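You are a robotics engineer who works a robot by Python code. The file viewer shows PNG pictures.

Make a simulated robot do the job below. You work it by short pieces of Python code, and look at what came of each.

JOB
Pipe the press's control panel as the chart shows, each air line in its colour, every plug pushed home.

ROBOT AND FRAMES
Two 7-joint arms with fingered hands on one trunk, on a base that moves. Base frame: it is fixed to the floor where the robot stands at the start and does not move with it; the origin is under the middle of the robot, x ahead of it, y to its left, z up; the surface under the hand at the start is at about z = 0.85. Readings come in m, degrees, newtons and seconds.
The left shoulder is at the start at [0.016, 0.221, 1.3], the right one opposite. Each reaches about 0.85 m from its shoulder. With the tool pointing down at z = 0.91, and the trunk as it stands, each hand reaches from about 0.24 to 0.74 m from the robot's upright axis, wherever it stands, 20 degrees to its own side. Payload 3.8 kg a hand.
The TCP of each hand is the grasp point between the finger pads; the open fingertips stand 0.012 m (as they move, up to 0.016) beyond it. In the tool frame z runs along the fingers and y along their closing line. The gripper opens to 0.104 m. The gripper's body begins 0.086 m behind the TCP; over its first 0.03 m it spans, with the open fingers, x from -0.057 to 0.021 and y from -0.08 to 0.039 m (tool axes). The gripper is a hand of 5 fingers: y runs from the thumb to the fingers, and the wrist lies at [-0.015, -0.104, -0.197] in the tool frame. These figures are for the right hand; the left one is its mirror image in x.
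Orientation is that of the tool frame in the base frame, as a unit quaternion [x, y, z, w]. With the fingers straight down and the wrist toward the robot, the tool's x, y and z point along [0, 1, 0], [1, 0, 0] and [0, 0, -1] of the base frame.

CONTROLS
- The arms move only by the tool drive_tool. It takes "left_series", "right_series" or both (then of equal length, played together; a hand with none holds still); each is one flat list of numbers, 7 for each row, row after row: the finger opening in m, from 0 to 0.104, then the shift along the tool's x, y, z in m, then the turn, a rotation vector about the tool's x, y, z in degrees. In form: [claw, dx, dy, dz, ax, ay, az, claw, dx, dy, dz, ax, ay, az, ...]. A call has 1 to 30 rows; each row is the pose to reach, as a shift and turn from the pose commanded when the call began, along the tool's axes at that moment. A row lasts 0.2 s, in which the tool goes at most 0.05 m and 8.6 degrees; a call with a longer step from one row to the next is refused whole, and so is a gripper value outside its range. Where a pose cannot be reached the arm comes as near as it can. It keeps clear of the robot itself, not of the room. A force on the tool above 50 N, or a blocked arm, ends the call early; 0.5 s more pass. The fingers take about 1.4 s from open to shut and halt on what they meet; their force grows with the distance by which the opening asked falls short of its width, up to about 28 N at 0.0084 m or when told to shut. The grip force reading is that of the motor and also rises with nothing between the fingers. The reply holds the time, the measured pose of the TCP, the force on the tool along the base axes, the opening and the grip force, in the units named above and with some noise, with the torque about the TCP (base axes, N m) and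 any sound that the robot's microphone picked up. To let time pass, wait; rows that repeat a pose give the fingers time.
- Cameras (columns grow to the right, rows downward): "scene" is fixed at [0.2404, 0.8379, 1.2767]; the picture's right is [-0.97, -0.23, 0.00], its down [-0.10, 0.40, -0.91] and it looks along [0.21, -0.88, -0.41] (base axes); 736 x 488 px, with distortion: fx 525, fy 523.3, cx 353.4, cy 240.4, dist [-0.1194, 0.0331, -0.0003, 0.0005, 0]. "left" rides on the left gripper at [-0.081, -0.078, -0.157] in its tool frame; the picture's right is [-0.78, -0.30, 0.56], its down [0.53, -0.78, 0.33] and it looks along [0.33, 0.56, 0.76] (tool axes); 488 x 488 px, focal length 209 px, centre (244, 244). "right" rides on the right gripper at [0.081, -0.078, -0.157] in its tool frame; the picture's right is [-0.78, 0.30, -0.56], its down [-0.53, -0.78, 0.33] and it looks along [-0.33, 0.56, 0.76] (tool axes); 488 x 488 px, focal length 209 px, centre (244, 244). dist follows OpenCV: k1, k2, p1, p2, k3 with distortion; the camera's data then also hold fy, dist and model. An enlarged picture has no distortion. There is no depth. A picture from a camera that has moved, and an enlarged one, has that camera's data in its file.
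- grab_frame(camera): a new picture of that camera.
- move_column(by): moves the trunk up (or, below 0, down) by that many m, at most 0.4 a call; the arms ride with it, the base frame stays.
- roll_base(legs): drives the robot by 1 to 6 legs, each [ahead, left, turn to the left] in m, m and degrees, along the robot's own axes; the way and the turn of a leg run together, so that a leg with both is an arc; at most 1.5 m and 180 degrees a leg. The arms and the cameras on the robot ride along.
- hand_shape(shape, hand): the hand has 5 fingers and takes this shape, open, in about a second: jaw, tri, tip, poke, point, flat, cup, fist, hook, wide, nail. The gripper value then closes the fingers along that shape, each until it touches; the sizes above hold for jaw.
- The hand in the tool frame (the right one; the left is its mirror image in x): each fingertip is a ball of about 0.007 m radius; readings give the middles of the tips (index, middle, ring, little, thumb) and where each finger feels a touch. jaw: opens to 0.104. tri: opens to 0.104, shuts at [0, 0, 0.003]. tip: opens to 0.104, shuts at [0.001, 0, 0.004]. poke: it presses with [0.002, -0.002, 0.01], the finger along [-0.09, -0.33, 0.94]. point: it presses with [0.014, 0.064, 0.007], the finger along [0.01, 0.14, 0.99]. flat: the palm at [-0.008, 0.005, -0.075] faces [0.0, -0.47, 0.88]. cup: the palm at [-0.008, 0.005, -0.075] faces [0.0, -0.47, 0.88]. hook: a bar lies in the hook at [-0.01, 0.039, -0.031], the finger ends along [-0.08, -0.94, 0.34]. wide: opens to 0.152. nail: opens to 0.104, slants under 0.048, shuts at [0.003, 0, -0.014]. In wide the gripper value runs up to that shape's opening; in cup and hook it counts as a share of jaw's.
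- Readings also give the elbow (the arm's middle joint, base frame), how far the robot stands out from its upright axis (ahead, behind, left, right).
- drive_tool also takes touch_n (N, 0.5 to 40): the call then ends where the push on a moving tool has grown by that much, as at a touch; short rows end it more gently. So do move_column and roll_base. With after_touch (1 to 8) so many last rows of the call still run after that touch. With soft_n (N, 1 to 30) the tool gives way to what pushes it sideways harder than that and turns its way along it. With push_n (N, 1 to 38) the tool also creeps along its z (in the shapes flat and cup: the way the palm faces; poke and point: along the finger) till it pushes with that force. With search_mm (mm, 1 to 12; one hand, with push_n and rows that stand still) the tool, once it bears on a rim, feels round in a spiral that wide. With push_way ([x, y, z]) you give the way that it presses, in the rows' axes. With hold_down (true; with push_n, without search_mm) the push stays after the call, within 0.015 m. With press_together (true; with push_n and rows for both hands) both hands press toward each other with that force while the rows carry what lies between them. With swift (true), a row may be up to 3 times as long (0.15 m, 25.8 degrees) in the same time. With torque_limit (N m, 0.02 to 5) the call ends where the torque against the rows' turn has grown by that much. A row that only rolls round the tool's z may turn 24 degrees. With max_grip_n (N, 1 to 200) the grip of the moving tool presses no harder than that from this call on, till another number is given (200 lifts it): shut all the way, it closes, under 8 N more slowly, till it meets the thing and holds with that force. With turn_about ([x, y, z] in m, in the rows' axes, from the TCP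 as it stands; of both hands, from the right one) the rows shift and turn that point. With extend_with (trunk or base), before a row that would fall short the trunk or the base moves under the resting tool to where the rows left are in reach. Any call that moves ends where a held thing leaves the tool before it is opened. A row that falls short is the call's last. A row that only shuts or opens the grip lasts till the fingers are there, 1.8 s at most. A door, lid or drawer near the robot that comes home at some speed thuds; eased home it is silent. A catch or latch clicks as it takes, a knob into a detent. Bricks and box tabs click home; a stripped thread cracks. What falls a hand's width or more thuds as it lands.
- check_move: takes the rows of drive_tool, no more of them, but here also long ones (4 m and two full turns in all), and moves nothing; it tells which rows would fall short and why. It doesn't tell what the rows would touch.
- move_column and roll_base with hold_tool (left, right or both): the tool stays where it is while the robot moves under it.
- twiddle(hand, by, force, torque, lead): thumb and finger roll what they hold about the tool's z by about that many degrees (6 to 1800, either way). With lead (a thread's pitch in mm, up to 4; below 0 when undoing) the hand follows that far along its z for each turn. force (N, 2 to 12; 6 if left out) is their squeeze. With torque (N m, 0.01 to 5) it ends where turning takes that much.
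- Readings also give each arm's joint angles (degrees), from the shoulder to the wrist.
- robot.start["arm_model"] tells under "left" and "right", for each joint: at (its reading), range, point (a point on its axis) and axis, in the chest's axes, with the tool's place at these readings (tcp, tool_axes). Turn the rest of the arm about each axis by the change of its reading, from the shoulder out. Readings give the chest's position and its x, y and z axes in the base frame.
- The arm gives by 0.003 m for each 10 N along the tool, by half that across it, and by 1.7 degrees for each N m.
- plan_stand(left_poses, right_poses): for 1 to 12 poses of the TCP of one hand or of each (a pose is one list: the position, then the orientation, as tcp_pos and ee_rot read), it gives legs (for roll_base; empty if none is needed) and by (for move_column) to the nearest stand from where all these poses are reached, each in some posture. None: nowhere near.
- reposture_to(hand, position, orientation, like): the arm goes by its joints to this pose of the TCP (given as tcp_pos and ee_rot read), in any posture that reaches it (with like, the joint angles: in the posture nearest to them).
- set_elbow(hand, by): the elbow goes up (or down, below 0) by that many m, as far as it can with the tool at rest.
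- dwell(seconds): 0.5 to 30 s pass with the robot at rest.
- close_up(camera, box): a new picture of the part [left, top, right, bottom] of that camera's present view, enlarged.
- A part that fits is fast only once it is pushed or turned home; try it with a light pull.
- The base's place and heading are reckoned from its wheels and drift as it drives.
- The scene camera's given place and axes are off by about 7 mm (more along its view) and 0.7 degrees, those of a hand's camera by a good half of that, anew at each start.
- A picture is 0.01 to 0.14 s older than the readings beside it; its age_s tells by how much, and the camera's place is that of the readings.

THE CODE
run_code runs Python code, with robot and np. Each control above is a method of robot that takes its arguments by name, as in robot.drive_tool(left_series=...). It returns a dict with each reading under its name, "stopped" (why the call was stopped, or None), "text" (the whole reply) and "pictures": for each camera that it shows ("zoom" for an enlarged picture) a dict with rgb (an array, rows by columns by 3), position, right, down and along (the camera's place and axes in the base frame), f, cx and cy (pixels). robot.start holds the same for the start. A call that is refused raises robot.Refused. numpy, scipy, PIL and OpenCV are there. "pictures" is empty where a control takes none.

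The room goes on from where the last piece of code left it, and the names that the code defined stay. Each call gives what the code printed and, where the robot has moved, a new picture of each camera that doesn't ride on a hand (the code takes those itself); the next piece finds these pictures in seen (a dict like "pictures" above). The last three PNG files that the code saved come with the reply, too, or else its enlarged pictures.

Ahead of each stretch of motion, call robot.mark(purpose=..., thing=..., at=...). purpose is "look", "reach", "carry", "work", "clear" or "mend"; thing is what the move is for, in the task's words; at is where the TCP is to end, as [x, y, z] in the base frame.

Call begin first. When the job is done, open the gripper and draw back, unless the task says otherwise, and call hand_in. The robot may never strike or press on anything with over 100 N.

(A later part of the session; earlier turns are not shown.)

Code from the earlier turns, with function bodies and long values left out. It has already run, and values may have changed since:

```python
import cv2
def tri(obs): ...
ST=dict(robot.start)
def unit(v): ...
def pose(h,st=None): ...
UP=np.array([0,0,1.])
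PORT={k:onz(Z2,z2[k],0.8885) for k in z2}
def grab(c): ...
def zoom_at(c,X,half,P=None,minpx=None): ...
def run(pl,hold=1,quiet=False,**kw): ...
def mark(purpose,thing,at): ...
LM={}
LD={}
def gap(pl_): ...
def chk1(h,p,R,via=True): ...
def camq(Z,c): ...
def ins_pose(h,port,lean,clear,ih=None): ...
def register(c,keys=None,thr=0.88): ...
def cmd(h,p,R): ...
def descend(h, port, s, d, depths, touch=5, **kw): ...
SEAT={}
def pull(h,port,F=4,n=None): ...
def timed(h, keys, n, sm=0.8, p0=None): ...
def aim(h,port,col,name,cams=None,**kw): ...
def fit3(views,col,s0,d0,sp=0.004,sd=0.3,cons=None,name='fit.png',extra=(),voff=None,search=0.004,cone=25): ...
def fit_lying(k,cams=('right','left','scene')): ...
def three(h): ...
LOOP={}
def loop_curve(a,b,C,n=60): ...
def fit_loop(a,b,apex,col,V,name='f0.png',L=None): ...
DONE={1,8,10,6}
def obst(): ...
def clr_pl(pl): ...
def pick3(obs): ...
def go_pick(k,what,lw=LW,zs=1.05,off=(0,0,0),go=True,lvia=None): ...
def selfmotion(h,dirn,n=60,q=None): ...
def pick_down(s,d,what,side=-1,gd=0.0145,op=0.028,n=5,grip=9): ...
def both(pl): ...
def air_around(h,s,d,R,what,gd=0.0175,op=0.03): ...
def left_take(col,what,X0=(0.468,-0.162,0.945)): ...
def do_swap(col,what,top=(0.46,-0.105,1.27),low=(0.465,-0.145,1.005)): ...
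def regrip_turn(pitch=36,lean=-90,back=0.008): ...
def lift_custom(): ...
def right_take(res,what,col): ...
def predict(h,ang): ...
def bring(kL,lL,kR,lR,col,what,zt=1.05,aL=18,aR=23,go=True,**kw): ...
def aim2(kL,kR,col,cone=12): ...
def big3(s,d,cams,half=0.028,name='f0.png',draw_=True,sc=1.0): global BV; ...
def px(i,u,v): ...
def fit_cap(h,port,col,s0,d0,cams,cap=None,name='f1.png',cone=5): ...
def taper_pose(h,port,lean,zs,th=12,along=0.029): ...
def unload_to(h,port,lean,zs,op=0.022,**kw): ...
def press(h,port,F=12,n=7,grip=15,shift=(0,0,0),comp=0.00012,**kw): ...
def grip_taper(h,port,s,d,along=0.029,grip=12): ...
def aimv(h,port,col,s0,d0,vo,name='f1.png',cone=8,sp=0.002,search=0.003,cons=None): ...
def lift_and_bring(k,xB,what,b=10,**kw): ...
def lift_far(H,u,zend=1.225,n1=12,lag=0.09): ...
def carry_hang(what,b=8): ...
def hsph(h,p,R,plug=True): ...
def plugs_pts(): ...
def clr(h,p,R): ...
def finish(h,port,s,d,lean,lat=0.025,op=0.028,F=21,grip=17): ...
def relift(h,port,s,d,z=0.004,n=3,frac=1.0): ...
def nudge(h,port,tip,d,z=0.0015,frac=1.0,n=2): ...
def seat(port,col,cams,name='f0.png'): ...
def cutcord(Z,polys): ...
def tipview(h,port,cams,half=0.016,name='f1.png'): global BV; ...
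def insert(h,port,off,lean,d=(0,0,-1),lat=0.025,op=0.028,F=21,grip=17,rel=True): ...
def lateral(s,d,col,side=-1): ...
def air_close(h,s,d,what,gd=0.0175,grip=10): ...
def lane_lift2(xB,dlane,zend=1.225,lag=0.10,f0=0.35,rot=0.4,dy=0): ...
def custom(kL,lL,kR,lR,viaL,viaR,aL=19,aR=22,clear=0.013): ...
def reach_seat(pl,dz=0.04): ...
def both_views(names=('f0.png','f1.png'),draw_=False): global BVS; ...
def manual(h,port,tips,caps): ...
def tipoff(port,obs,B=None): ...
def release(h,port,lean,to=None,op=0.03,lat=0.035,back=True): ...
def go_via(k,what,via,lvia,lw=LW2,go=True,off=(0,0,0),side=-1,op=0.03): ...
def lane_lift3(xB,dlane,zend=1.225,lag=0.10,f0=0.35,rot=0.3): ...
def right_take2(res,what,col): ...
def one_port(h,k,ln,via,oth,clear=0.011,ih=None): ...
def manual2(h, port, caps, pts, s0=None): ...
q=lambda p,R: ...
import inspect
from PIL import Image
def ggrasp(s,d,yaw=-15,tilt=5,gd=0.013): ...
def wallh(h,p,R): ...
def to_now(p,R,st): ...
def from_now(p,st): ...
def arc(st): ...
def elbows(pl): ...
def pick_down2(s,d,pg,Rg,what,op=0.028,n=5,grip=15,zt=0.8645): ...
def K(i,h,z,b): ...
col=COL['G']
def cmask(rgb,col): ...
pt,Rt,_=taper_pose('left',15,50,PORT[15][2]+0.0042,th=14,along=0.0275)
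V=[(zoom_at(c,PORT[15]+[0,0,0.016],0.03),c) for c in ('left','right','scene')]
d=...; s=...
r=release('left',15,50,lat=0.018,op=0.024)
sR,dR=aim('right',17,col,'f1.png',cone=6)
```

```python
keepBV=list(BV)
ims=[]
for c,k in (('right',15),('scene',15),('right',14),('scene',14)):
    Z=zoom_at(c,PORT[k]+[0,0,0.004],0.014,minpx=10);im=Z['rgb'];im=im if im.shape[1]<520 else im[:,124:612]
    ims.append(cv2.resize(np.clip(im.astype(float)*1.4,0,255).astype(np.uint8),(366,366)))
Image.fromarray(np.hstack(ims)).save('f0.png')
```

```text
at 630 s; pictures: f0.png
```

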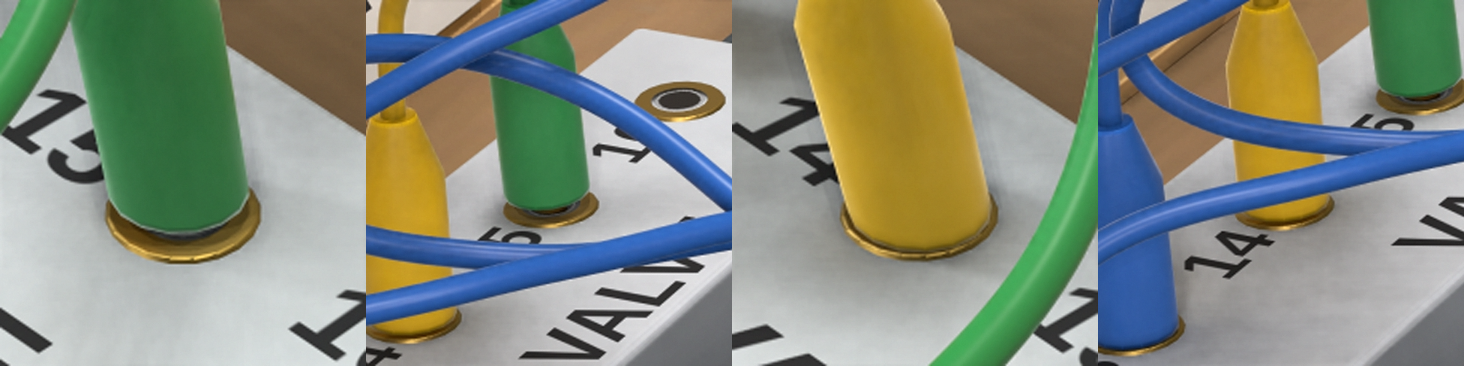

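```python
DONE.discard(15);BV=keepBV
o=tipoff(17,[(0,(255,253),(263,272)),(1,(724,243),(736,263))])
o=(o+(sR+dR*0.014-PORT[17])*1e3)/2;print(o)
def pull2(h,port,F=3):
    p,R=pose(h);u=max(0,ST[h+'_force'][2])*0.00038
    mark('work','light pull on plug in port %d'%port,p+[0,0,0.003])
    r=run({h:([(p+UP*u*0.6,R),(p+UP*u,R)],[0.0]*2)},hold=0,quiet=True);print('eased: F',r[h+'_force'],'rose mm %.1f'%((pose(h)[0][2]-p[2])*1e3))
    p1,R=pose(h)
    r=run({h:([(p1,R)]*5,[0.0]*5)},hold=0,quiet=True,push_n=F,push_way=[float(a) for a in R.T@UP])
    print('pull: F',r[h+'_force'],r.get(h+'_mean force'),'rose mm %.1f'%((pose(h)[0][2]-p1[2])*1e3),'stopped',r['stopped'],r.get('heard'));return r
def put(h,port,off,d=(0,0,-1),F=21,grip=17,n=9):
    d=unit(d);tip=PORT[port]+np.array(off)*1e-3;s=tip-d*0.014;z=off[2]*1e-3
    zs=[max(0.0006,z*0.7),max(0.0002,z*0.3),-0.0012,-0.003,-0.005,-0.007,-0.009]
    r=descend(h,port,s,d,zs,touch=4.5,quiet=True);ab=pose(h)[0][2]-SEAT[h];print('   F',r[h+'_force'],'stop',bool(r['stopped']))
    if ab>0.0115: print('NOT IN');return False
    r=press(h,port,F=F,n=n,grip=grip,quiet=True,comp=0.0001);print('   F',r[h+'_force'],r.get('heard'),r.get(h+'_touch'),r[h+'_opening'])
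    return 'snap' in str(r.get('heard'))
def gapview(port,cams,name='f0.png'):
    ims=[]
    for c in cams:
        Z=zoom_at(c,PORT[port]+[0,0,0.006],0.018,minpx=10)
        if Z is None: continue
        im=Z['rgb'];im=im if im.shape[1]<520 else im[:,124:612]
        ims.append(cv2.resize(np.clip(im.astype(float)*1.4,0,255).astype(np.uint8),(366,366)))
    Image.fromarray(np.hstack(ims)).save(name)
ok=put('right',17,o,d=dR*0.6+np.array([0,0,-0.4]));print(ok)
gapview(17,['left','scene','right'])
```

```text
port 17 tip mm [1.2 1.1 3.4] err [0.19 0.19]
[0.9792 1.8068 3.4066]
   above seat mm 7.0
   F [0.1, -0.8, 0.6] stop True
   above seat mm -2.7
   F [-3.1, -2.4, 22.0] snap [[0.0051, 0.0037, 0.002], [-0.004, 0.0065, 0.0072], None, None, [0.0, -0.0066, 0.0031]] 0.006
True
at 634 s; pictures: scene, f0.png
```

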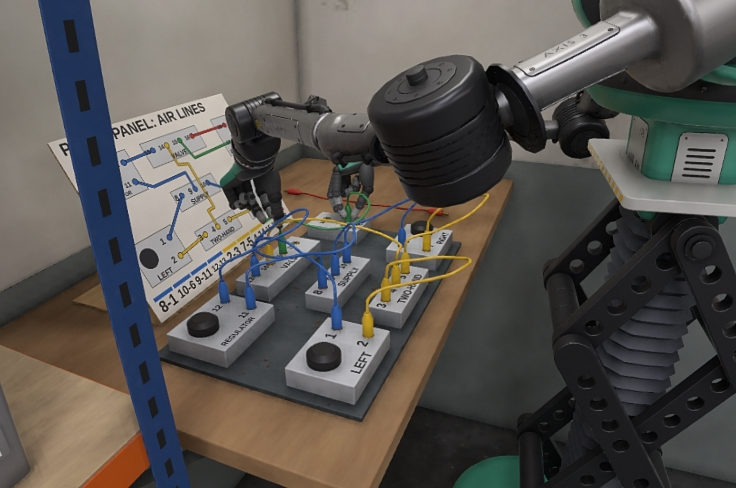

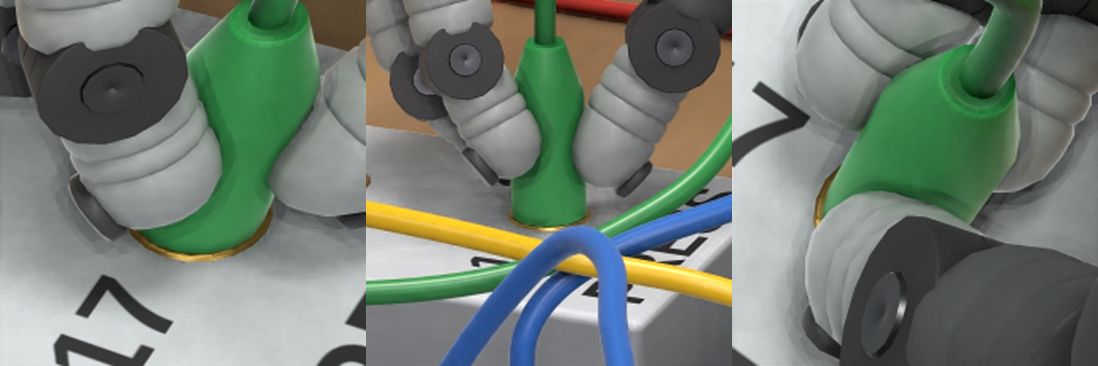

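```python
r=pull2('right',17,F=3)
gapview(17,['left','scene','right'])
```

```text
eased: F [3.4, 0.0, 8.2] rose mm 0.0
pull: F [2.4, -0.3, -2.4] [3.37, -0.7, 0.3] rose mm 1.9 stopped None None
at 636 s; pictures: scene, f0.png
```

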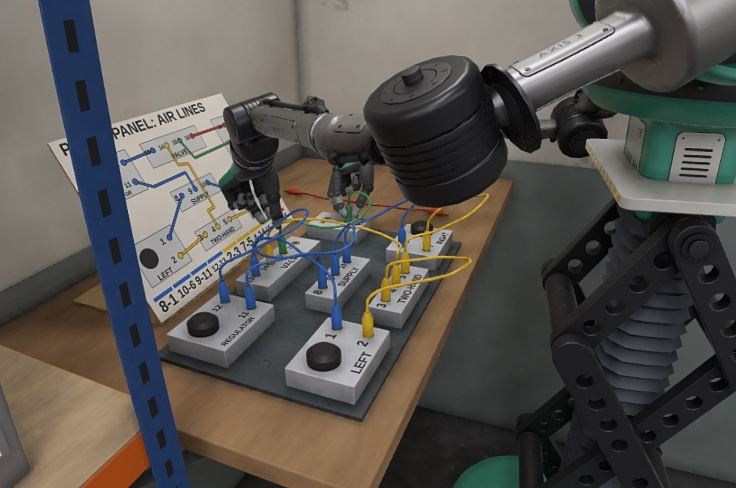

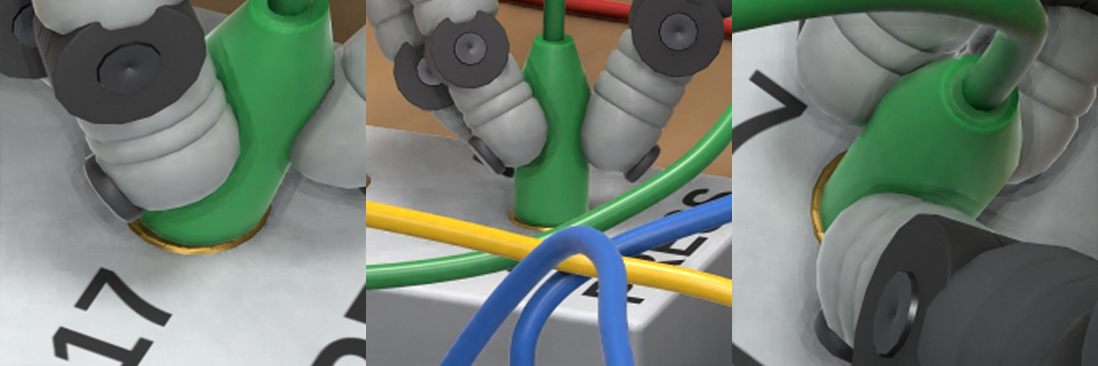

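```python
def release_rows(h,lean,op=0.026,lat=0.025,back=True):
    p,R=pose(h);l=np.array([np.cos(np.radians(lean)),np.sin(np.radians(lean)),0]);f=ST[h+'_force'][2]*0.0005
    p=p+[0,0,f];pre=[(p-UP*0.004,R),(p-UP*0.0055,R)] if back else []
    ps=pre+[(p,R)]*2+[(p+l*a*lat/0.035+UP*b,R) for a,b in[(0.002,0.002),(0.012,0.009),(0.025,0.021),(0.033,0.034),(0.035,0.042)]]
    return ps,[0.0]*len(pre)+[op]*7
register('left')
pt,Rt,_=taper_pose('left',15,50,PORT[15][2]+0.0027,th=14,along=0.0275);pc,Rc=cmd('left',pt,Rt);l0=pose('left')
rr=release_rows('right',-85);n=len(rr[0])
ll=timed('left',[(n*0.55,pc+[0.005,0.006,0.014],Rc,0.023),(n-1,pc+[0,0,0.0005],Rc,0.022),(n,pc,Rc,0.022)],n)
pl={'right':rr,'left':ll};print(gap(pl))
mark('mend','plug in port 15 (press it home again)',pc);r=run(pl,hold=0);DONE.add(17)
register('left');register('right')
V=[(zoom_at(c,PORT[15]+[0,0,0.016],0.03),c) for c in ('left','right','scene')]
s,d=fit3(V,col,PORT[15]+[0,0,0.003],[0,0,-1.],sp=0.002,sd=0.08,search=0.002,cone=8,name='f1.png',voff={'left':0,'right':0.0004,'scene':0.0004},cons=lambda s,d:(s-PORT[15])[:2]/0.0006)
seat(17,col,['left','scene','right'],name='f0.png')
```

```text
left ports [16, 18] max err mm 0.04 tcp true-read mm [ 1.3  1.9 -0.7]
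(0.14, 4, 8, 8)
t 638.2 stopped: None
  left [0.545, 0.0821, 0.9171] F [0.8, -0.4, -0.2] T [0.02, 0.03, 0.02] open 0.0234 0.2 q [56.9, 22.3, -72.5, 69.5, 71.3, -44.1, 4.4] elb [0.2634, 0.4102, 1.1672]
  right [0.4697, -0.1001, 0.9525] F [-0.1, -0.3, -0.4] T [0.0, 0.03, -0.01] open 0.0267 0.1 q [2.7, 32.4, -7.2, 109.9, 43.9, -60.7, 15.8] elb [0.0443, -0.2657, 1.0693]
  extra {"left joints allow a turn about the tool's z of": [50.0, -110.0], "right joints allow a turn about the tool's z of": [90.0, -180.0]}
left ports [16, 18] max err mm 0.01 tcp true-read mm [2.  2.3 0.4]
right ports [16, 18] max err mm 0.04 tcp true-read mm [ 1.7 -0.3 -0.1]
plug [0.5484 0.0831 0.8877] [-0.024 -0.02  -1.   ] [('lb', 34), ('rb', 61), ('rp', 0), ('sb', 49), ('sp', 0)] offs [-0.  -0.  -0.1 -0.  -0.   0.2]
plug [ 0.4733 -0.0761  0.8849] [ 0.025  0.013 -1.   ] [('lb', 72), ('sb', 45), ('sp', 4), ('rb', 41)] offs [ 0.  -0.1  0.1  0.1 -0.  -0. ]
port 17 shoulder above ring mm 0.1
at 638 s; pictures: scene, f1.png, f0.png
```

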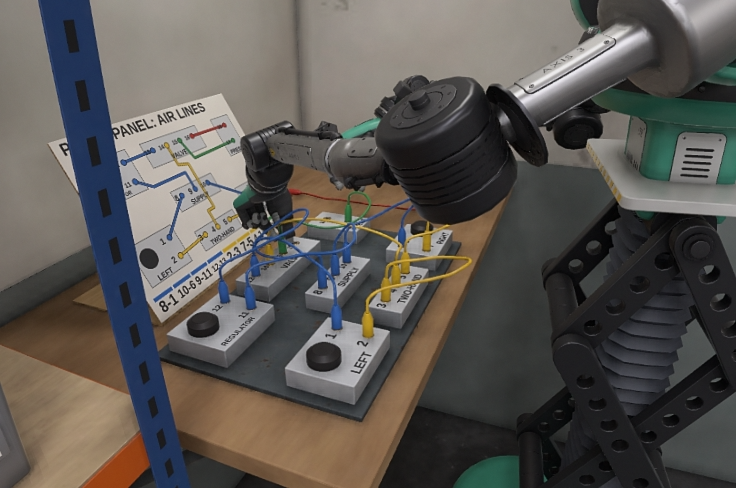

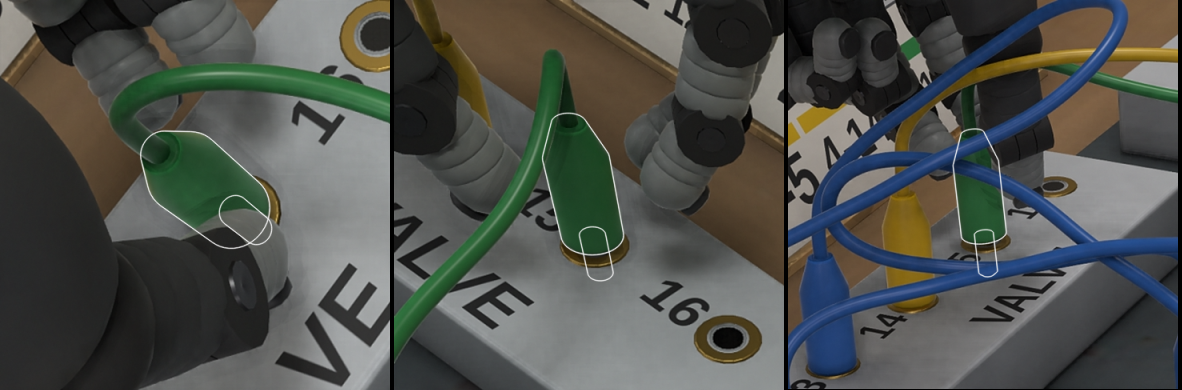

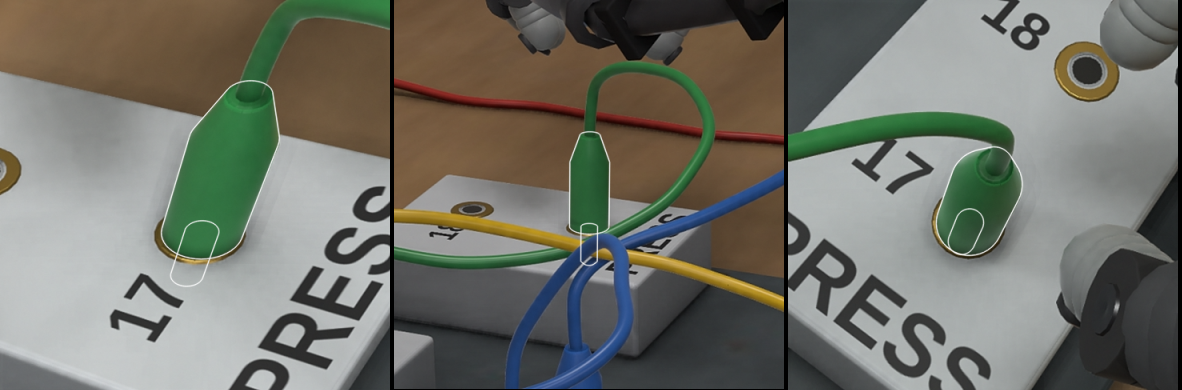

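```python
r=grip_taper('left',15,s,d,along=0.027,grip=11)
if three('left'):
    r=press('left',15,F=23,n=10,grip=18,comp=0.0001);print(r.get('heard'))
gapview(15,['right','scene','left'])
```

```text
shift mm [ 2.1  0.  -2.9]
t 640.0 stopped: None
  left [0.5465, 0.0817, 0.9134] F [-0.6, -0.4, 0.3] T [0.01, -0.03, -0.03] open 0.0073 8.5 q [56.7, 21.7, -72.4, 68.2, 71.7, -43.8, 3.4] elb [0.2601, 0.4078, 1.164]
  right [0.4694, -0.0999, 0.9524] F [-0.7, 0.5, -0.3] T [-0.02, -0.01, 0.0] open 0.0267 0.0 q [2.7, 32.4, -7.2, 109.9, 43.9, -60.7, 15.8] elb [0.0443, -0.2657, 1.0693]
  extra {'left_mean force': [-0.26, -0.05, 0.1], 'left_touch': [[-0.0042, 0.0027, 0.0026], [0.0059, 0.0056, 0.0035], None, None, [0.0009, -0.0084, 0.0031]], 'right_mean force': [0.4, -0.01, 0.19], "left joints allow a turn about the tool's z of": [40.0, -110.0], "right joints allow a turn about the tool's z of": [90.0, -180.0]}
t 642.3 stopped: None
  left [0.5469, 0.0782, 0.897] F [0.1, -4.0, 16.3] T [0.05, -0.17, -0.05] open 0.0054 17.8 q [55.2, 20.3, -72.1, 65.5, 72.0, -41.4, 0.8] elb [0.2573, 0.3994, 1.1552]
  right [0.4696, -0.1006, 0.9525] F [0.2, -0.2, 0.4] T [-0.01, 0.03, 0.01] open 0.0267 0.1 q [2.7, 32.4, -7.2, 109.9, 43.9, -60.7, 15.8] elb [0.0443, -0.2657, 1.0693]
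  extra {'left_mean force': [-0.48, -4.09, 14.24], 'left_touch': [None, [0.0098, 0.0028, 0.004], None, None, [-0.0021, -0.0062, -0.001]], 'right_mean force': [0.1, 0.25, -0.06], "left joints allow a turn about the tool's z of": [40.0, -100.0]}
   above seat mm -13.6
None
at 642 s; pictures: scene, f0.png
```

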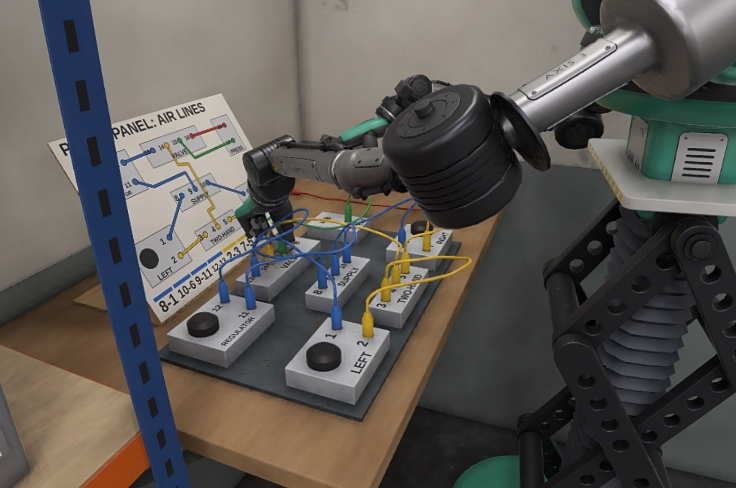

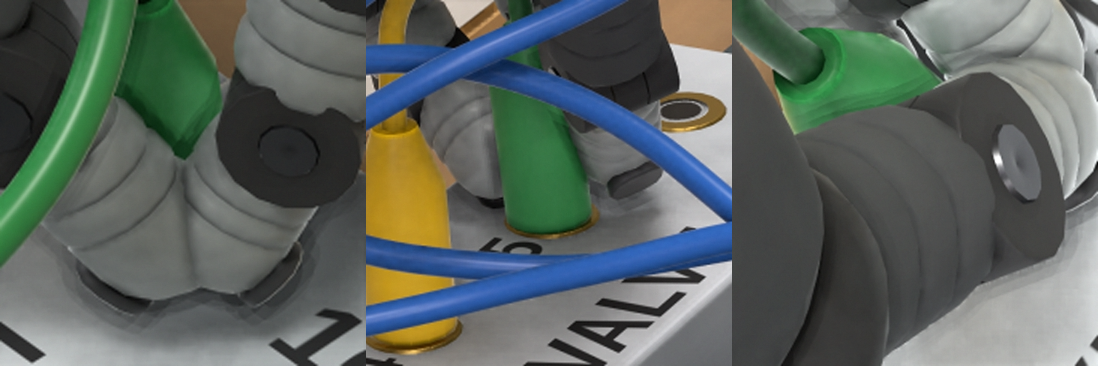

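```python
r=unload_to('left',15,50,PORT[15][2]+0.0003,th=16,op=0.022,along=0.023)
register('left');register('right')
V=[(zoom_at(c,PORT[15]+[0,0,0.016],0.03),c) for c in ('left','right','scene')]
s,d=fit3(V,col,PORT[15]+[0,0,0.001],[0,0,-1.],sp=0.002,sd=0.08,search=0.002,cone=8,name='f1.png',voff={'left':0,'right':0.0004,'scene':0.0004},cons=lambda s,d:(s-PORT[15])[:2]/0.0006)
gapview(15,['right','scene','left'])
```

```text
(0.166, 0, 8, 8)
t 643.7 stopped: None
  left [0.5467, 0.0875, 0.9045] F [-0.1, -0.6, 0.1] T [0.0, -0.03, 0.01] open 0.0226 0.0 q [55.9, 21.3, -71.1, 66.0, 74.0, -44.7, 1.2] elb [0.258, 0.4068, 1.1591]
  right [0.4709, -0.0989, 0.9537] F [-1.4, 0.0, -0.5] T [-0.05, -0.03, 0.03] open 0.0267 0.0 q [2.7, 32.4, -7.2, 109.9, 43.9, -60.7, 15.8] elb [0.0476, -0.2653, 1.0673]
  extra {"left joints allow a turn about the tool's z of": [40.0, -100.0], "right joints allow a turn about the tool's z of": [90.0, -180.0]}
left ports [16, 18] max err mm 0.03 tcp true-read mm [ 1.5  1.7 -0.2]
right ports [16, 18] max err mm 0.05 tcp true-read mm [ 1.4 -0.6  0.5]
plug [0.5482 0.0831 0.8852] [ 0.005 -0.034 -0.999] [('lb', 46), ('rb', 57), ('rp', 0), ('sb', 34), ('sp', 0)] offs [-0.   0.  -0.1  0.  -0.  -0. ]
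at 644 s; pictures: scene, f1.png, f0.png
```

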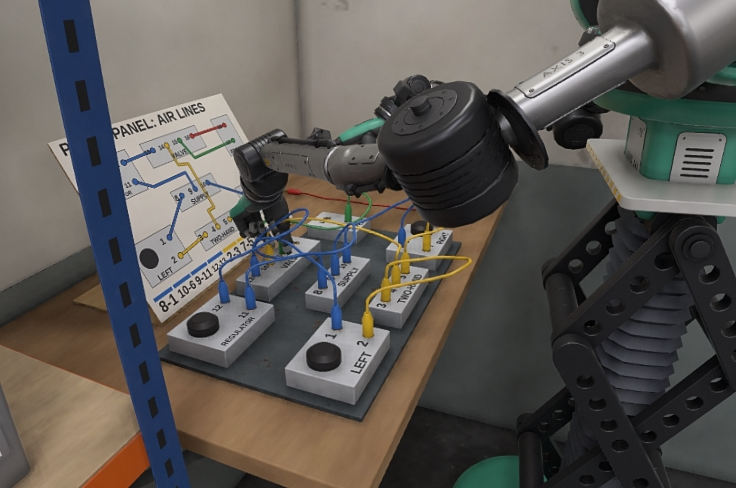

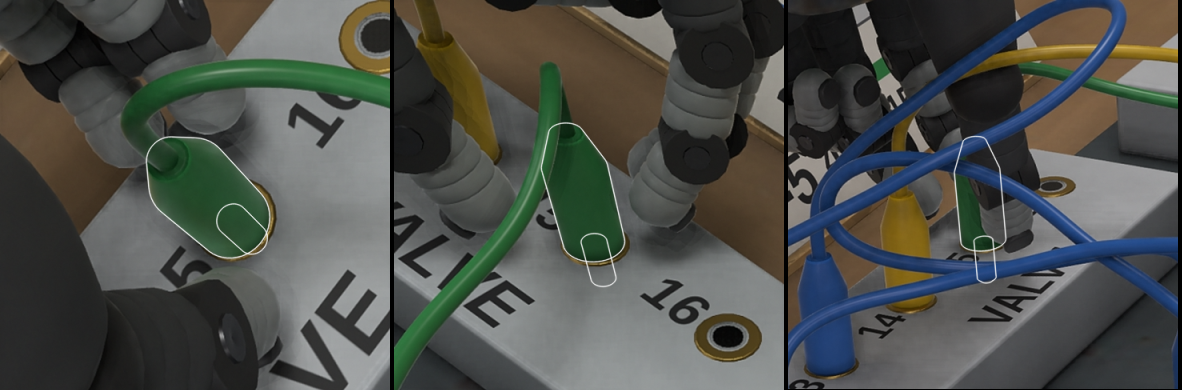

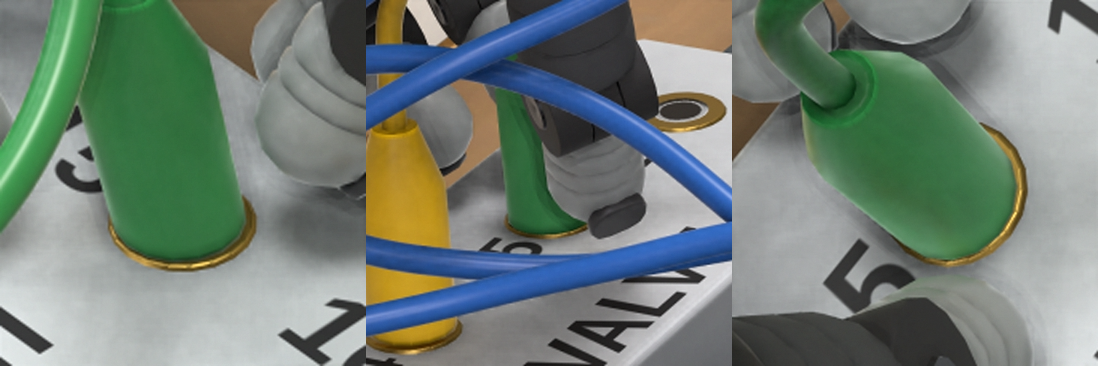

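```python
r=grip_taper('left',15,s,d,along=0.022,grip=10)
if three('left'):
    p1,R=pose('left');mark('work','light pull on plug in port 15',p1+[0,0,0.002])
    r=run({'left':([(p1,R)]*6,[0.0]*6)},hold=0,quiet=True,push_n=3.5,push_way=[float(a) for a in R.T@UP])
    print('pull: F',r['left_force'],r.get('left_mean force'),'rose mm %.1f'%((pose('left')[0][2]-p1[2])*1e3),r['stopped'],r.get('heard'))
gapview(15,['right','scene','left'])
```

```text
shift mm [ 0.1 -4.5  2.7]
t 645.6 stopped: None
  left [0.5459, 0.084, 0.9073] F [-0.4, 0.1, 0.6] T [-0.06, 0.0, -0.02] open 0.0041 7.3 q [56.1, 20.8, -71.2, 66.0, 73.5, -44.8, 1.9] elb [0.2613, 0.4039, 1.1601]
  right [0.471, -0.0988, 0.9535] F [0.2, 0.8, -0.2] T [-0.04, 0.01, -0.01] open 0.0267 0.0 q [2.7, 32.4, -7.2, 109.9, 43.9, -60.7, 15.8] elb [0.0437, -0.2671, 1.0674]
  extra {'left_mean force': [0.1, 0.1, 0.24], 'left_touch': [[-0.0045, 0.0029, 0.0034], [0.0052, 0.0064, 0.0051], None, None, [0.0012, -0.0072, 0.0025]], 'right_mean force': [0.05, -0.18, -0.23], "left joints allow a turn about the tool's z of": [40.0, -100.0], "right joints allow a turn about the tool's z of": [90.0, -180.0]}
pull: F [-0.4, 0.6, -5.2] [-0.25, -0.35, -3.24] rose mm 0.1 None None
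at 647 s; pictures: scene, f0.png
```

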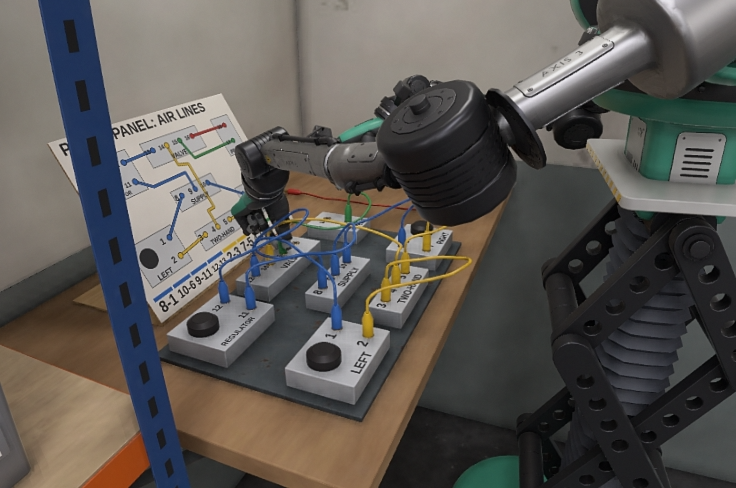

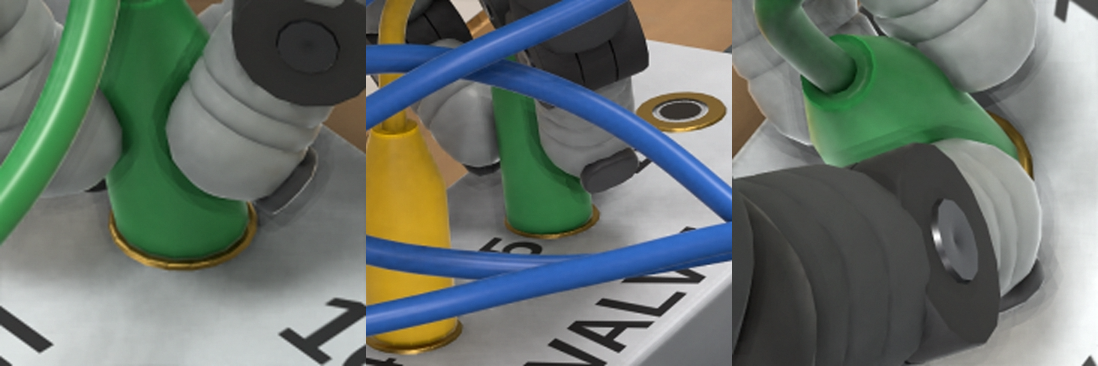

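```python
rr=release_rows('left',50,op=0.024,lat=0.016,back=False)
ps,os_=rr;pe,Re=ps[-1];ps=ps[:-2]+[(pe+[0,0,-0.004],Re),(pe+[0,0,0.018],Re),(pe+[-0.002,0,0.04],Re),(pe+[-0.004,0,0.055],Re),(pe+[-0.005,0,0.06],Re)]
pl={'left':(ps,[0.024]*len(ps))};print([clr('left',*a)[0] for a in ps])
mark('clear','plug in port 15',ps[-1][0]);r=run(pl,hold=0,quiet=True);print(r['stopped'],r['left_tcp_pos'],r['left_force']);DONE.add(15)
register('left');register('right')
seat(15,col,['right','scene'],name='f0.png')
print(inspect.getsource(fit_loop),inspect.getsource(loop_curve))
for c in ('right','left'):
    P=grab(c);im=Image.fromarray(P['rgb']);im=im.resize((976,976),Image.LANCZOS);im.save('v_%s.png'%c)
```

```text
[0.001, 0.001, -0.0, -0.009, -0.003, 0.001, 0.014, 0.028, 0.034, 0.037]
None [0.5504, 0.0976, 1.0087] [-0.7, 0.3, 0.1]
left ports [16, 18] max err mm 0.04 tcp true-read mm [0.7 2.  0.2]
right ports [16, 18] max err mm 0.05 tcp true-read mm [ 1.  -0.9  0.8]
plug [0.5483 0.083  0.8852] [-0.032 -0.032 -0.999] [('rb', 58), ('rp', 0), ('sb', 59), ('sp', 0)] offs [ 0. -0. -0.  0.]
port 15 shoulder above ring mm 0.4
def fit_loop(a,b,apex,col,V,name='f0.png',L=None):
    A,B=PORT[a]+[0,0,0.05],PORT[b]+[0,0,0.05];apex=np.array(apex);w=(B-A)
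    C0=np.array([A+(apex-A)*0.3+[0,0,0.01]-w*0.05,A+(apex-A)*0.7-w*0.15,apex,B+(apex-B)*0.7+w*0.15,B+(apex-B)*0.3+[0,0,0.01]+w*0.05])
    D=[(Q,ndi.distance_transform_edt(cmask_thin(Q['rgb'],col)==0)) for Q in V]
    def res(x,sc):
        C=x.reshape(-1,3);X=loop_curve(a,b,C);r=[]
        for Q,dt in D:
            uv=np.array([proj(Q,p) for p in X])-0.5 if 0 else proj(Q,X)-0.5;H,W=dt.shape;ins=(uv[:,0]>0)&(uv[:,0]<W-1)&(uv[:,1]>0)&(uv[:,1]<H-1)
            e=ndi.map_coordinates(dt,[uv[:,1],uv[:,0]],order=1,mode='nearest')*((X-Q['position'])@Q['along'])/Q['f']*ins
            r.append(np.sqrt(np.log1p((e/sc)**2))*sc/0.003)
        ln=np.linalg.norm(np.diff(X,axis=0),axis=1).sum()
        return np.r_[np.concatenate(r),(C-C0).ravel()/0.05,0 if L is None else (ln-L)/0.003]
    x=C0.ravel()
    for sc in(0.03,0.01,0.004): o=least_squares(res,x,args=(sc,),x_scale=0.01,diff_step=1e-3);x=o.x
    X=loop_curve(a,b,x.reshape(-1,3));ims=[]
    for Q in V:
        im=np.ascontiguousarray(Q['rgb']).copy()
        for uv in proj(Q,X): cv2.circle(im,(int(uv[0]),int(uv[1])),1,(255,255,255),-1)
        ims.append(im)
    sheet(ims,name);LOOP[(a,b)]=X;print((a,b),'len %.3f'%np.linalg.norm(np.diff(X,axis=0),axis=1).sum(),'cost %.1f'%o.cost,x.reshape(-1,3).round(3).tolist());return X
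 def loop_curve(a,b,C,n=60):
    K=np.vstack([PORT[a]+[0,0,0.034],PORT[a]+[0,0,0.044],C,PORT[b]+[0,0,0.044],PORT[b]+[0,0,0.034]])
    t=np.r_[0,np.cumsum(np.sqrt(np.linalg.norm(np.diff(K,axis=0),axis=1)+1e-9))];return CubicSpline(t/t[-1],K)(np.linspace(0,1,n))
at 649 s; pictures: scene, f0.png, v_right.png, v_left.png
```

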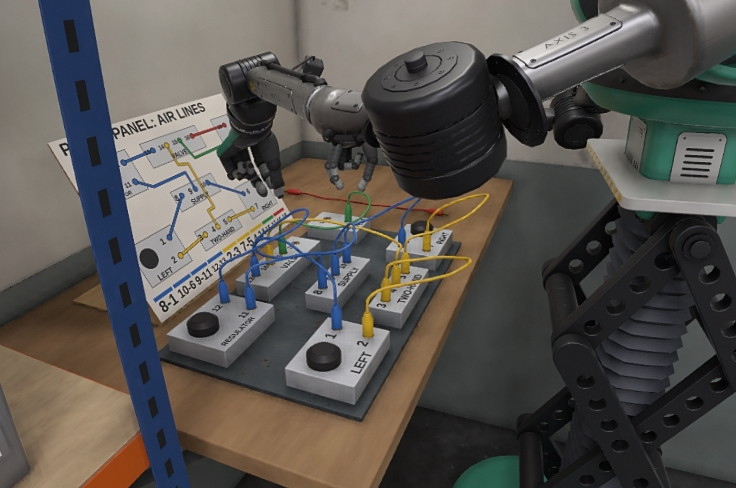

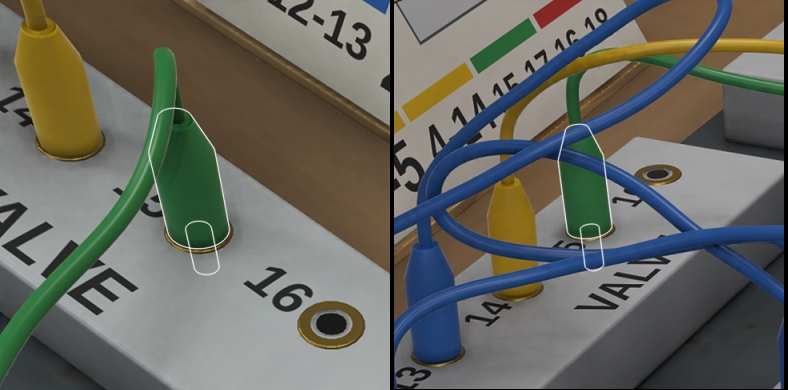

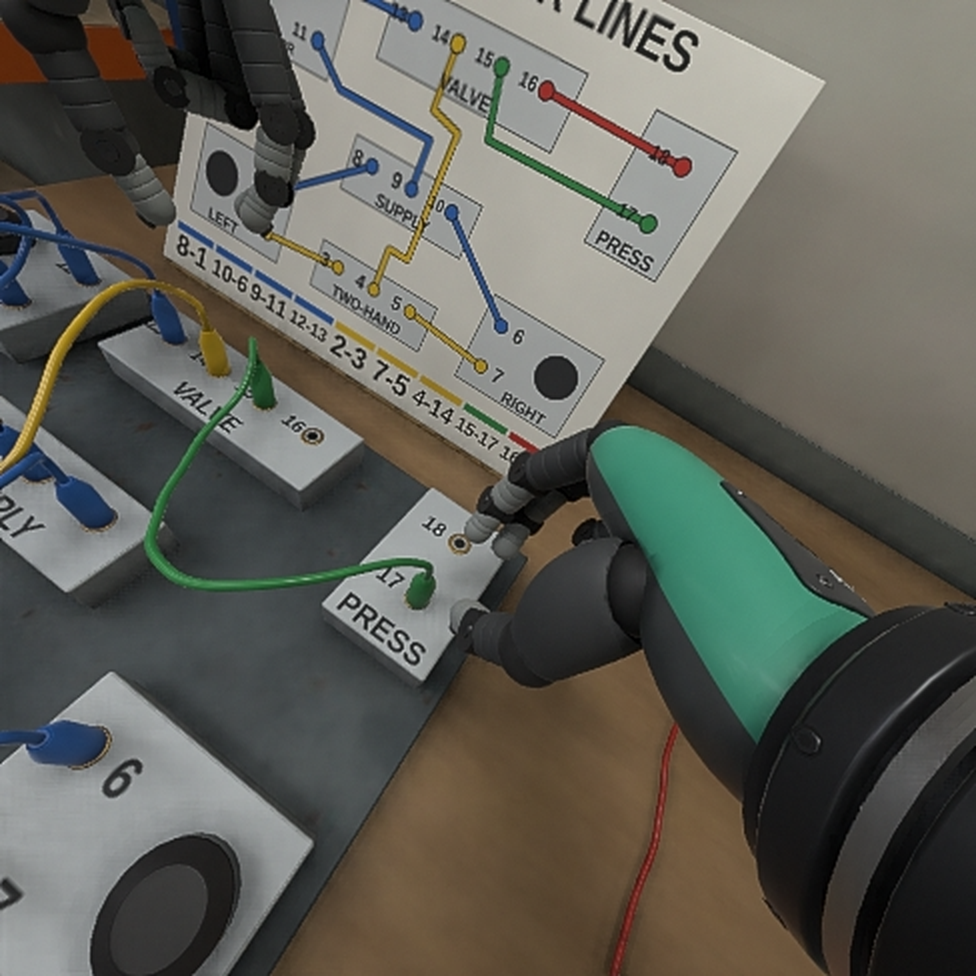

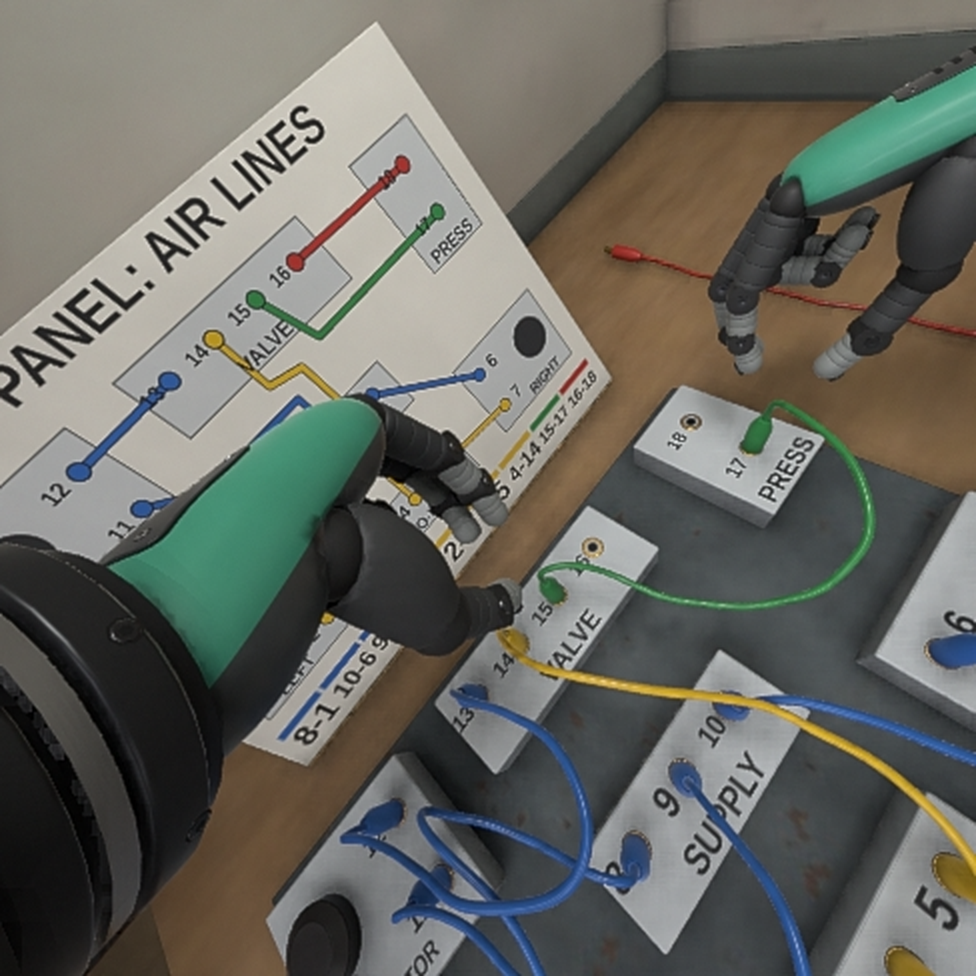

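```python
V=[camq(grab(c),c) for c in('left','right','scene')]
X=fit_loop(15,17,(0.43,0.02,0.915),'green',V,name='f0.png',L=0.31)
what='red air line 16-18';col='red'
V=[(zoom_at('scene',LM['Rn']-LD['Rn']*0.01,0.04),'scene')]
s,d=fit3(V,'red',LM['Rn'],LD['Rn'],sp=0.005,sd=0.1,cone=10,search=0.009,voff={'scene':0},cons=lambda s,d:[d[2]/0.01,(s[2]-0.8556)/0.001],name='f1.png')
print(s,d,LM['Rn'])
for ln in (30,40,50,60,70,85):
    ih=(np.array([0.003,0,0.021]),unit([0.33,-0.05,0.94]))
    print('L',ln,[clr('left',*ins_pose('left',16,ln,cl,ih)) for cl in (0.013,-0.014)])
for ln in (-45,-60,-75,-90,-105,-120,-135):
    ih=(np.array([-0.006,0,0.02]),unit([-0.38,-0.05,0.92]));p,R=ins_pose('right',18,ln,-0.014,ih)
    print('R',ln,clr('right',p,R),chk1('right',p,R)[:50])
```

```text
(15, 17) len 0.311 cost 170.1 [[0.55, 0.08, 0.936], [0.435, 0.04, 0.936], [0.444, 0.043, 0.937], [0.44, 0.046, 0.937], [0.473, -0.07, 0.919]]
plug [ 0.303  -0.2281  0.8554] [-0.972  0.236  0.001] [('sb', 46), ('sp', 0)] offs [0. 0.]
[ 0.303  -0.2281  0.8554] [-0.9718  0.2359  0.0007] [ 0.3024 -0.2286  0.8558]
L 30 [(-0.001, 16, [0.533, 0.073, 0.938], 'plugs 0.023'), (-0.01, 17, [0.54, 0.075, 0.938], 'plugs 0.008')]
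L 40 [(-0.0, 16, [0.533, 0.073, 0.938], 'plugs 0.024'), (-0.009, 17, [0.533, 0.073, 0.938], 'plugs 0.011')]
L 50 [(-0.001, 16, [0.525, 0.07, 0.938], 'plugs 0.026'), (-0.008, 17, [0.525, 0.07, 0.938], 'plugs 0.014')]
L 60 [(0.001, 16, [0.525, 0.07, 0.938], 'plugs 0.028'), (-0.008, 17, [0.525, 0.07, 0.938], 'plugs 0.019')]
L 70 [(0.002, 16, [0.516, 0.067, 0.938], 'plugs 0.025'), (-0.011, 17, [0.516, 0.067, 0.938], 'plugs 0.018')]
L 85 [(0.006, 16, [0.516, 0.067, 0.938], 'plugs 0.022'), (-0.008, 17, [0.506, 0.063, 0.938], 'plugs 0.011')]
R -45 (0.033, 16, [0.474, -0.076, 0.924], 'plugs 0.026') every row is in reach
R -60 (0.027, 16, [0.474, -0.076, 0.919], 'plugs 0.023') every row is in reach
R -75 (0.02, 16, [0.474, -0.076, 0.919], 'plugs 0.017') every row is in reach
R -90 (0.013, 17, [0.474, -0.076, 0.928], 'plugs 0.012') every row is in reach
R -105 (0.005, 17, [0.474, -0.076, 0.928], 'plugs 0.008') every row is in reach
R -120 (-0.002, 17, [0.473, -0.076, 0.929], 'plugs 0.007') every row is in reach
R -135 (0.0, 17, [0.473, -0.076, 0.929], 'plugs 0.009') every row is in reach
at 649 s; pictures: scene, f0.png, f1.png
```

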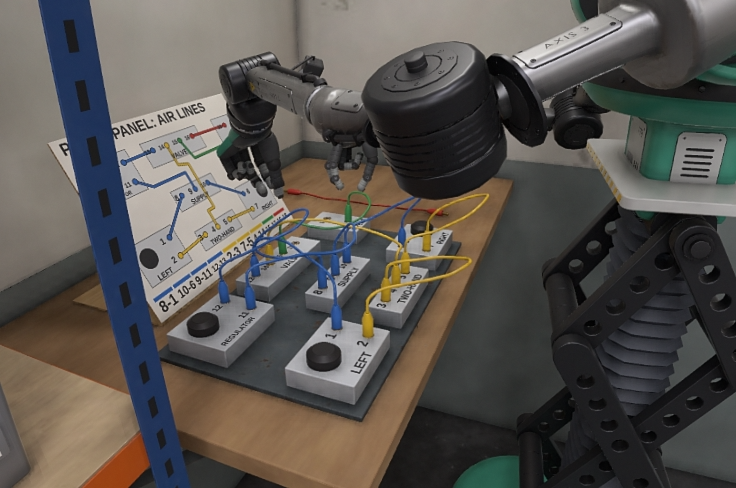

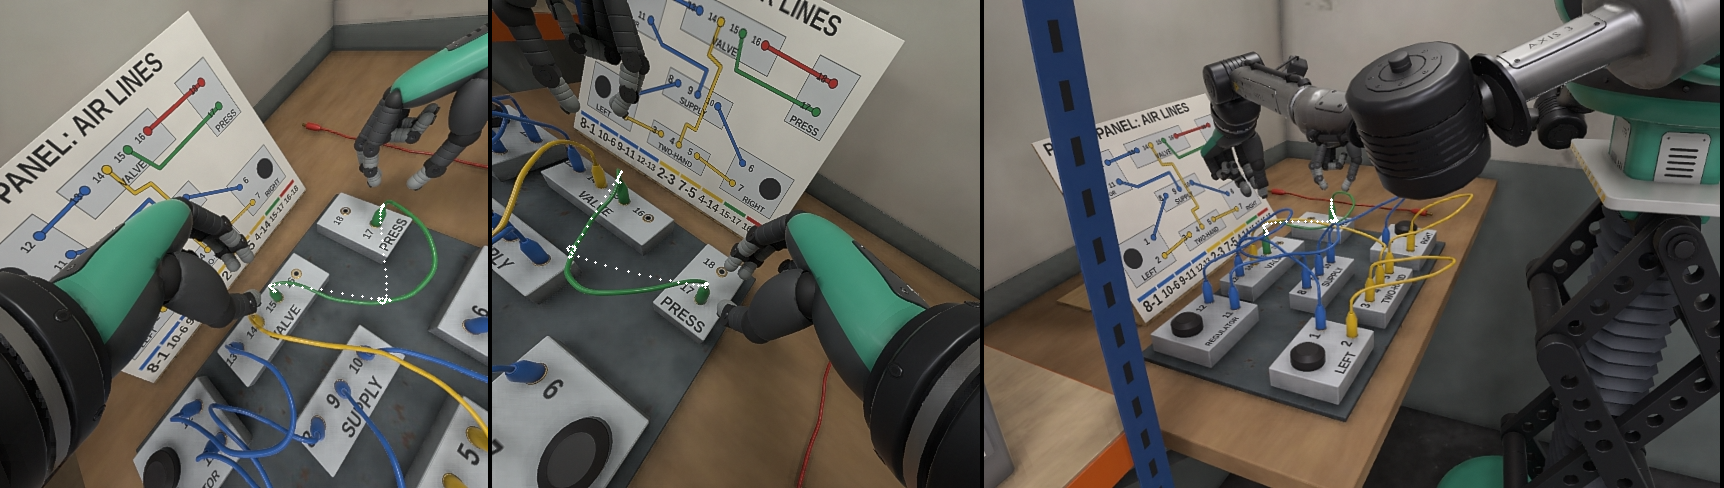

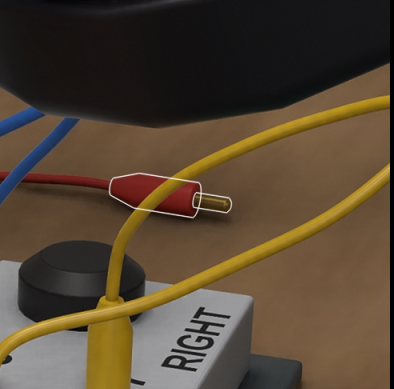

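```python
Vl,Vr,Vs=[camq(grab(c),c) for c in('left','right','scene')]
Lp=np.array([(548,568),(600,575),(640,589),(680,600),(760,603),(840,580),(868,520),(850,455),(800,415),(775,404)])/2
Rp=np.array([(253,343),(249,370),(240,393),(205,430),(165,495),(152,550),(165,572),(190,583),(260,583),(340,574),(400,564),(428,568)])/2
t=np.r_[0,np.cumsum(np.linalg.norm(np.diff(Rp,axis=0),axis=1))];Rd=np.stack([np.interp(np.linspace(0,t[-1],200),t,Rp[:,i]) for i in(0,1)],1)
out=[]
for uv in Lp:
    c=[tri([(Vl,uv),(Vr,w)]) for w in Rd];e=np.array([x[1][0]+(1 if not 0.87<x[0][2]<0.96 else 0) for x in c]);j=e.argmin();out.append(c[j][0]);print(j,c[j][0].round(3),round(e[j]*1e3,1))
```

```text
0 [0.545 0.079 0.94 ] 0.6
17 [0.519 0.067 0.932] 0.1
32 [0.496 0.064 0.929] 0.3
46 [0.475 0.059 0.928] 0.2
120 [0.435 0.025 0.872] 0.0
98 [0.416 0.018 0.936] 0.5
116 [ 0.417 -0.008  0.954] 0.1
152 [ 0.432 -0.037  0.959] 0.1
185 [ 0.457 -0.062  0.949] 0.1
199 [ 0.47  -0.076  0.935] 0.4
at 649 s; pictures: none, as the robot has not moved
```

```python
C=np.array([(0.545,0.079,0.94),(0.519,0.067,0.934),(0.496,0.064,0.929),(0.475,0.059,0.928),(0.442,0.044,0.928),(0.418,0.016,0.934),(0.417,-0.012,0.948),(0.432,-0.04,0.955),(0.457,-0.064,0.948),(0.47,-0.075,0.937)])
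LOOP[(15,17)]=loop_curve(15,17,C)
LM['Rn']=s;LD['Rn']=unit(unit([d[0],d[1],0])+LD['Rn'])
via=[(0.25,(0.462,-0.155,0.98),0.15),(0.75,(0.35,-0.228,0.955),0.88)];lvia=[(0.35,(0.53,0.098,1.055),0.3)]
go_via('Rn',what,via,lvia,go=False)
```

```text
wall 0.269 {'right': (0.025, 7, [0.47, -0.075, 0.937], 'plugs 0.039', 0), 'left': (0.047, 16, [0.509, 0.15, 0.99], 'plugs 0.084', 0)}
gap (0.183, 0, 8, 8) steps {'right': (np.float64(0.027), np.float64(7.6)), 'left': (np.float64(0.015), np.float64(4.3))}
16 rows: every row is in reach
at 649 s; pictures: scene
```

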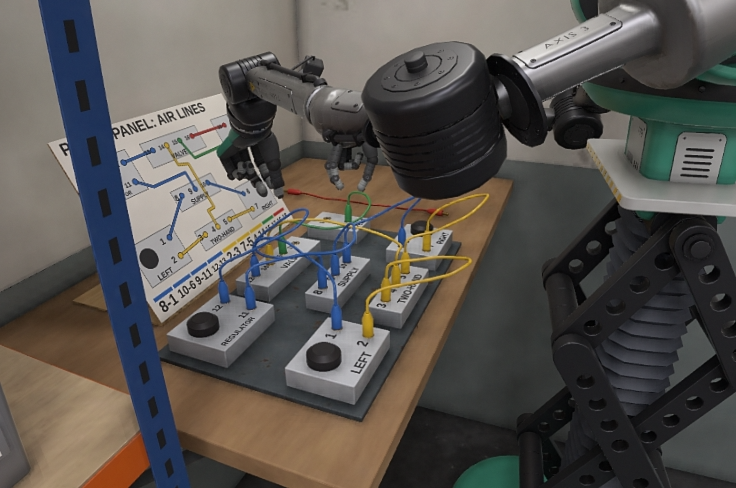

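```python
if go_via('Rn',what,via,lvia,go=True):
    s,d=fit_lying('Rn',cams=('right',));print(s,d)
```

```text
wall 0.269 {'right': (0.025, 7, [0.47, -0.075, 0.937], 'plugs 0.039', 0), 'left': (0.047, 16, [0.509, 0.15, 0.99], 'plugs 0.084', 0)}
gap (0.183, 0, 8, 8) steps {'right': (np.float64(0.027), np.float64(7.6)), 'left': (np.float64(0.015), np.float64(4.3))}
16 rows: every row is in reach
t 652.9 stopped: None
  left [0.4597, 0.0978, 1.0763] F [0.2, 0.8, 0.3] T [0.01, 0.01, 0.01] open 0.037 0.1 q [52.1, 44.3, -62.0, 118.4, 44.0, -58.0, 76.4] elb [0.2129, 0.5119, 1.1833]
  right [0.3144, -0.2332, 0.8885] F [0.8, 0.1, -0.3] T [0.02, 0.03, -0.02] open 0.0298 0.0 q [-7.2, 9.6, -3.3, 115.0, -29.2, -113.8, 94.8] elb [0.0008, -0.1593, 1.0231]
  extra {"left joints allow a turn about the tool's z of": [40.0, -120.0], "right joints allow a turn about the tool's z of": [10.0, -130.0]}
plug [ 0.2992 -0.2268  0.8555] [-0.962  0.273 -0.   ] [('rb', 55), ('rp', 8)] offs [-0.  0.]
[ 0.2992 -0.2268  0.8555] [-0.9619  0.2735 -0.0005]
at 653 s; pictures: scene, fit.png
```

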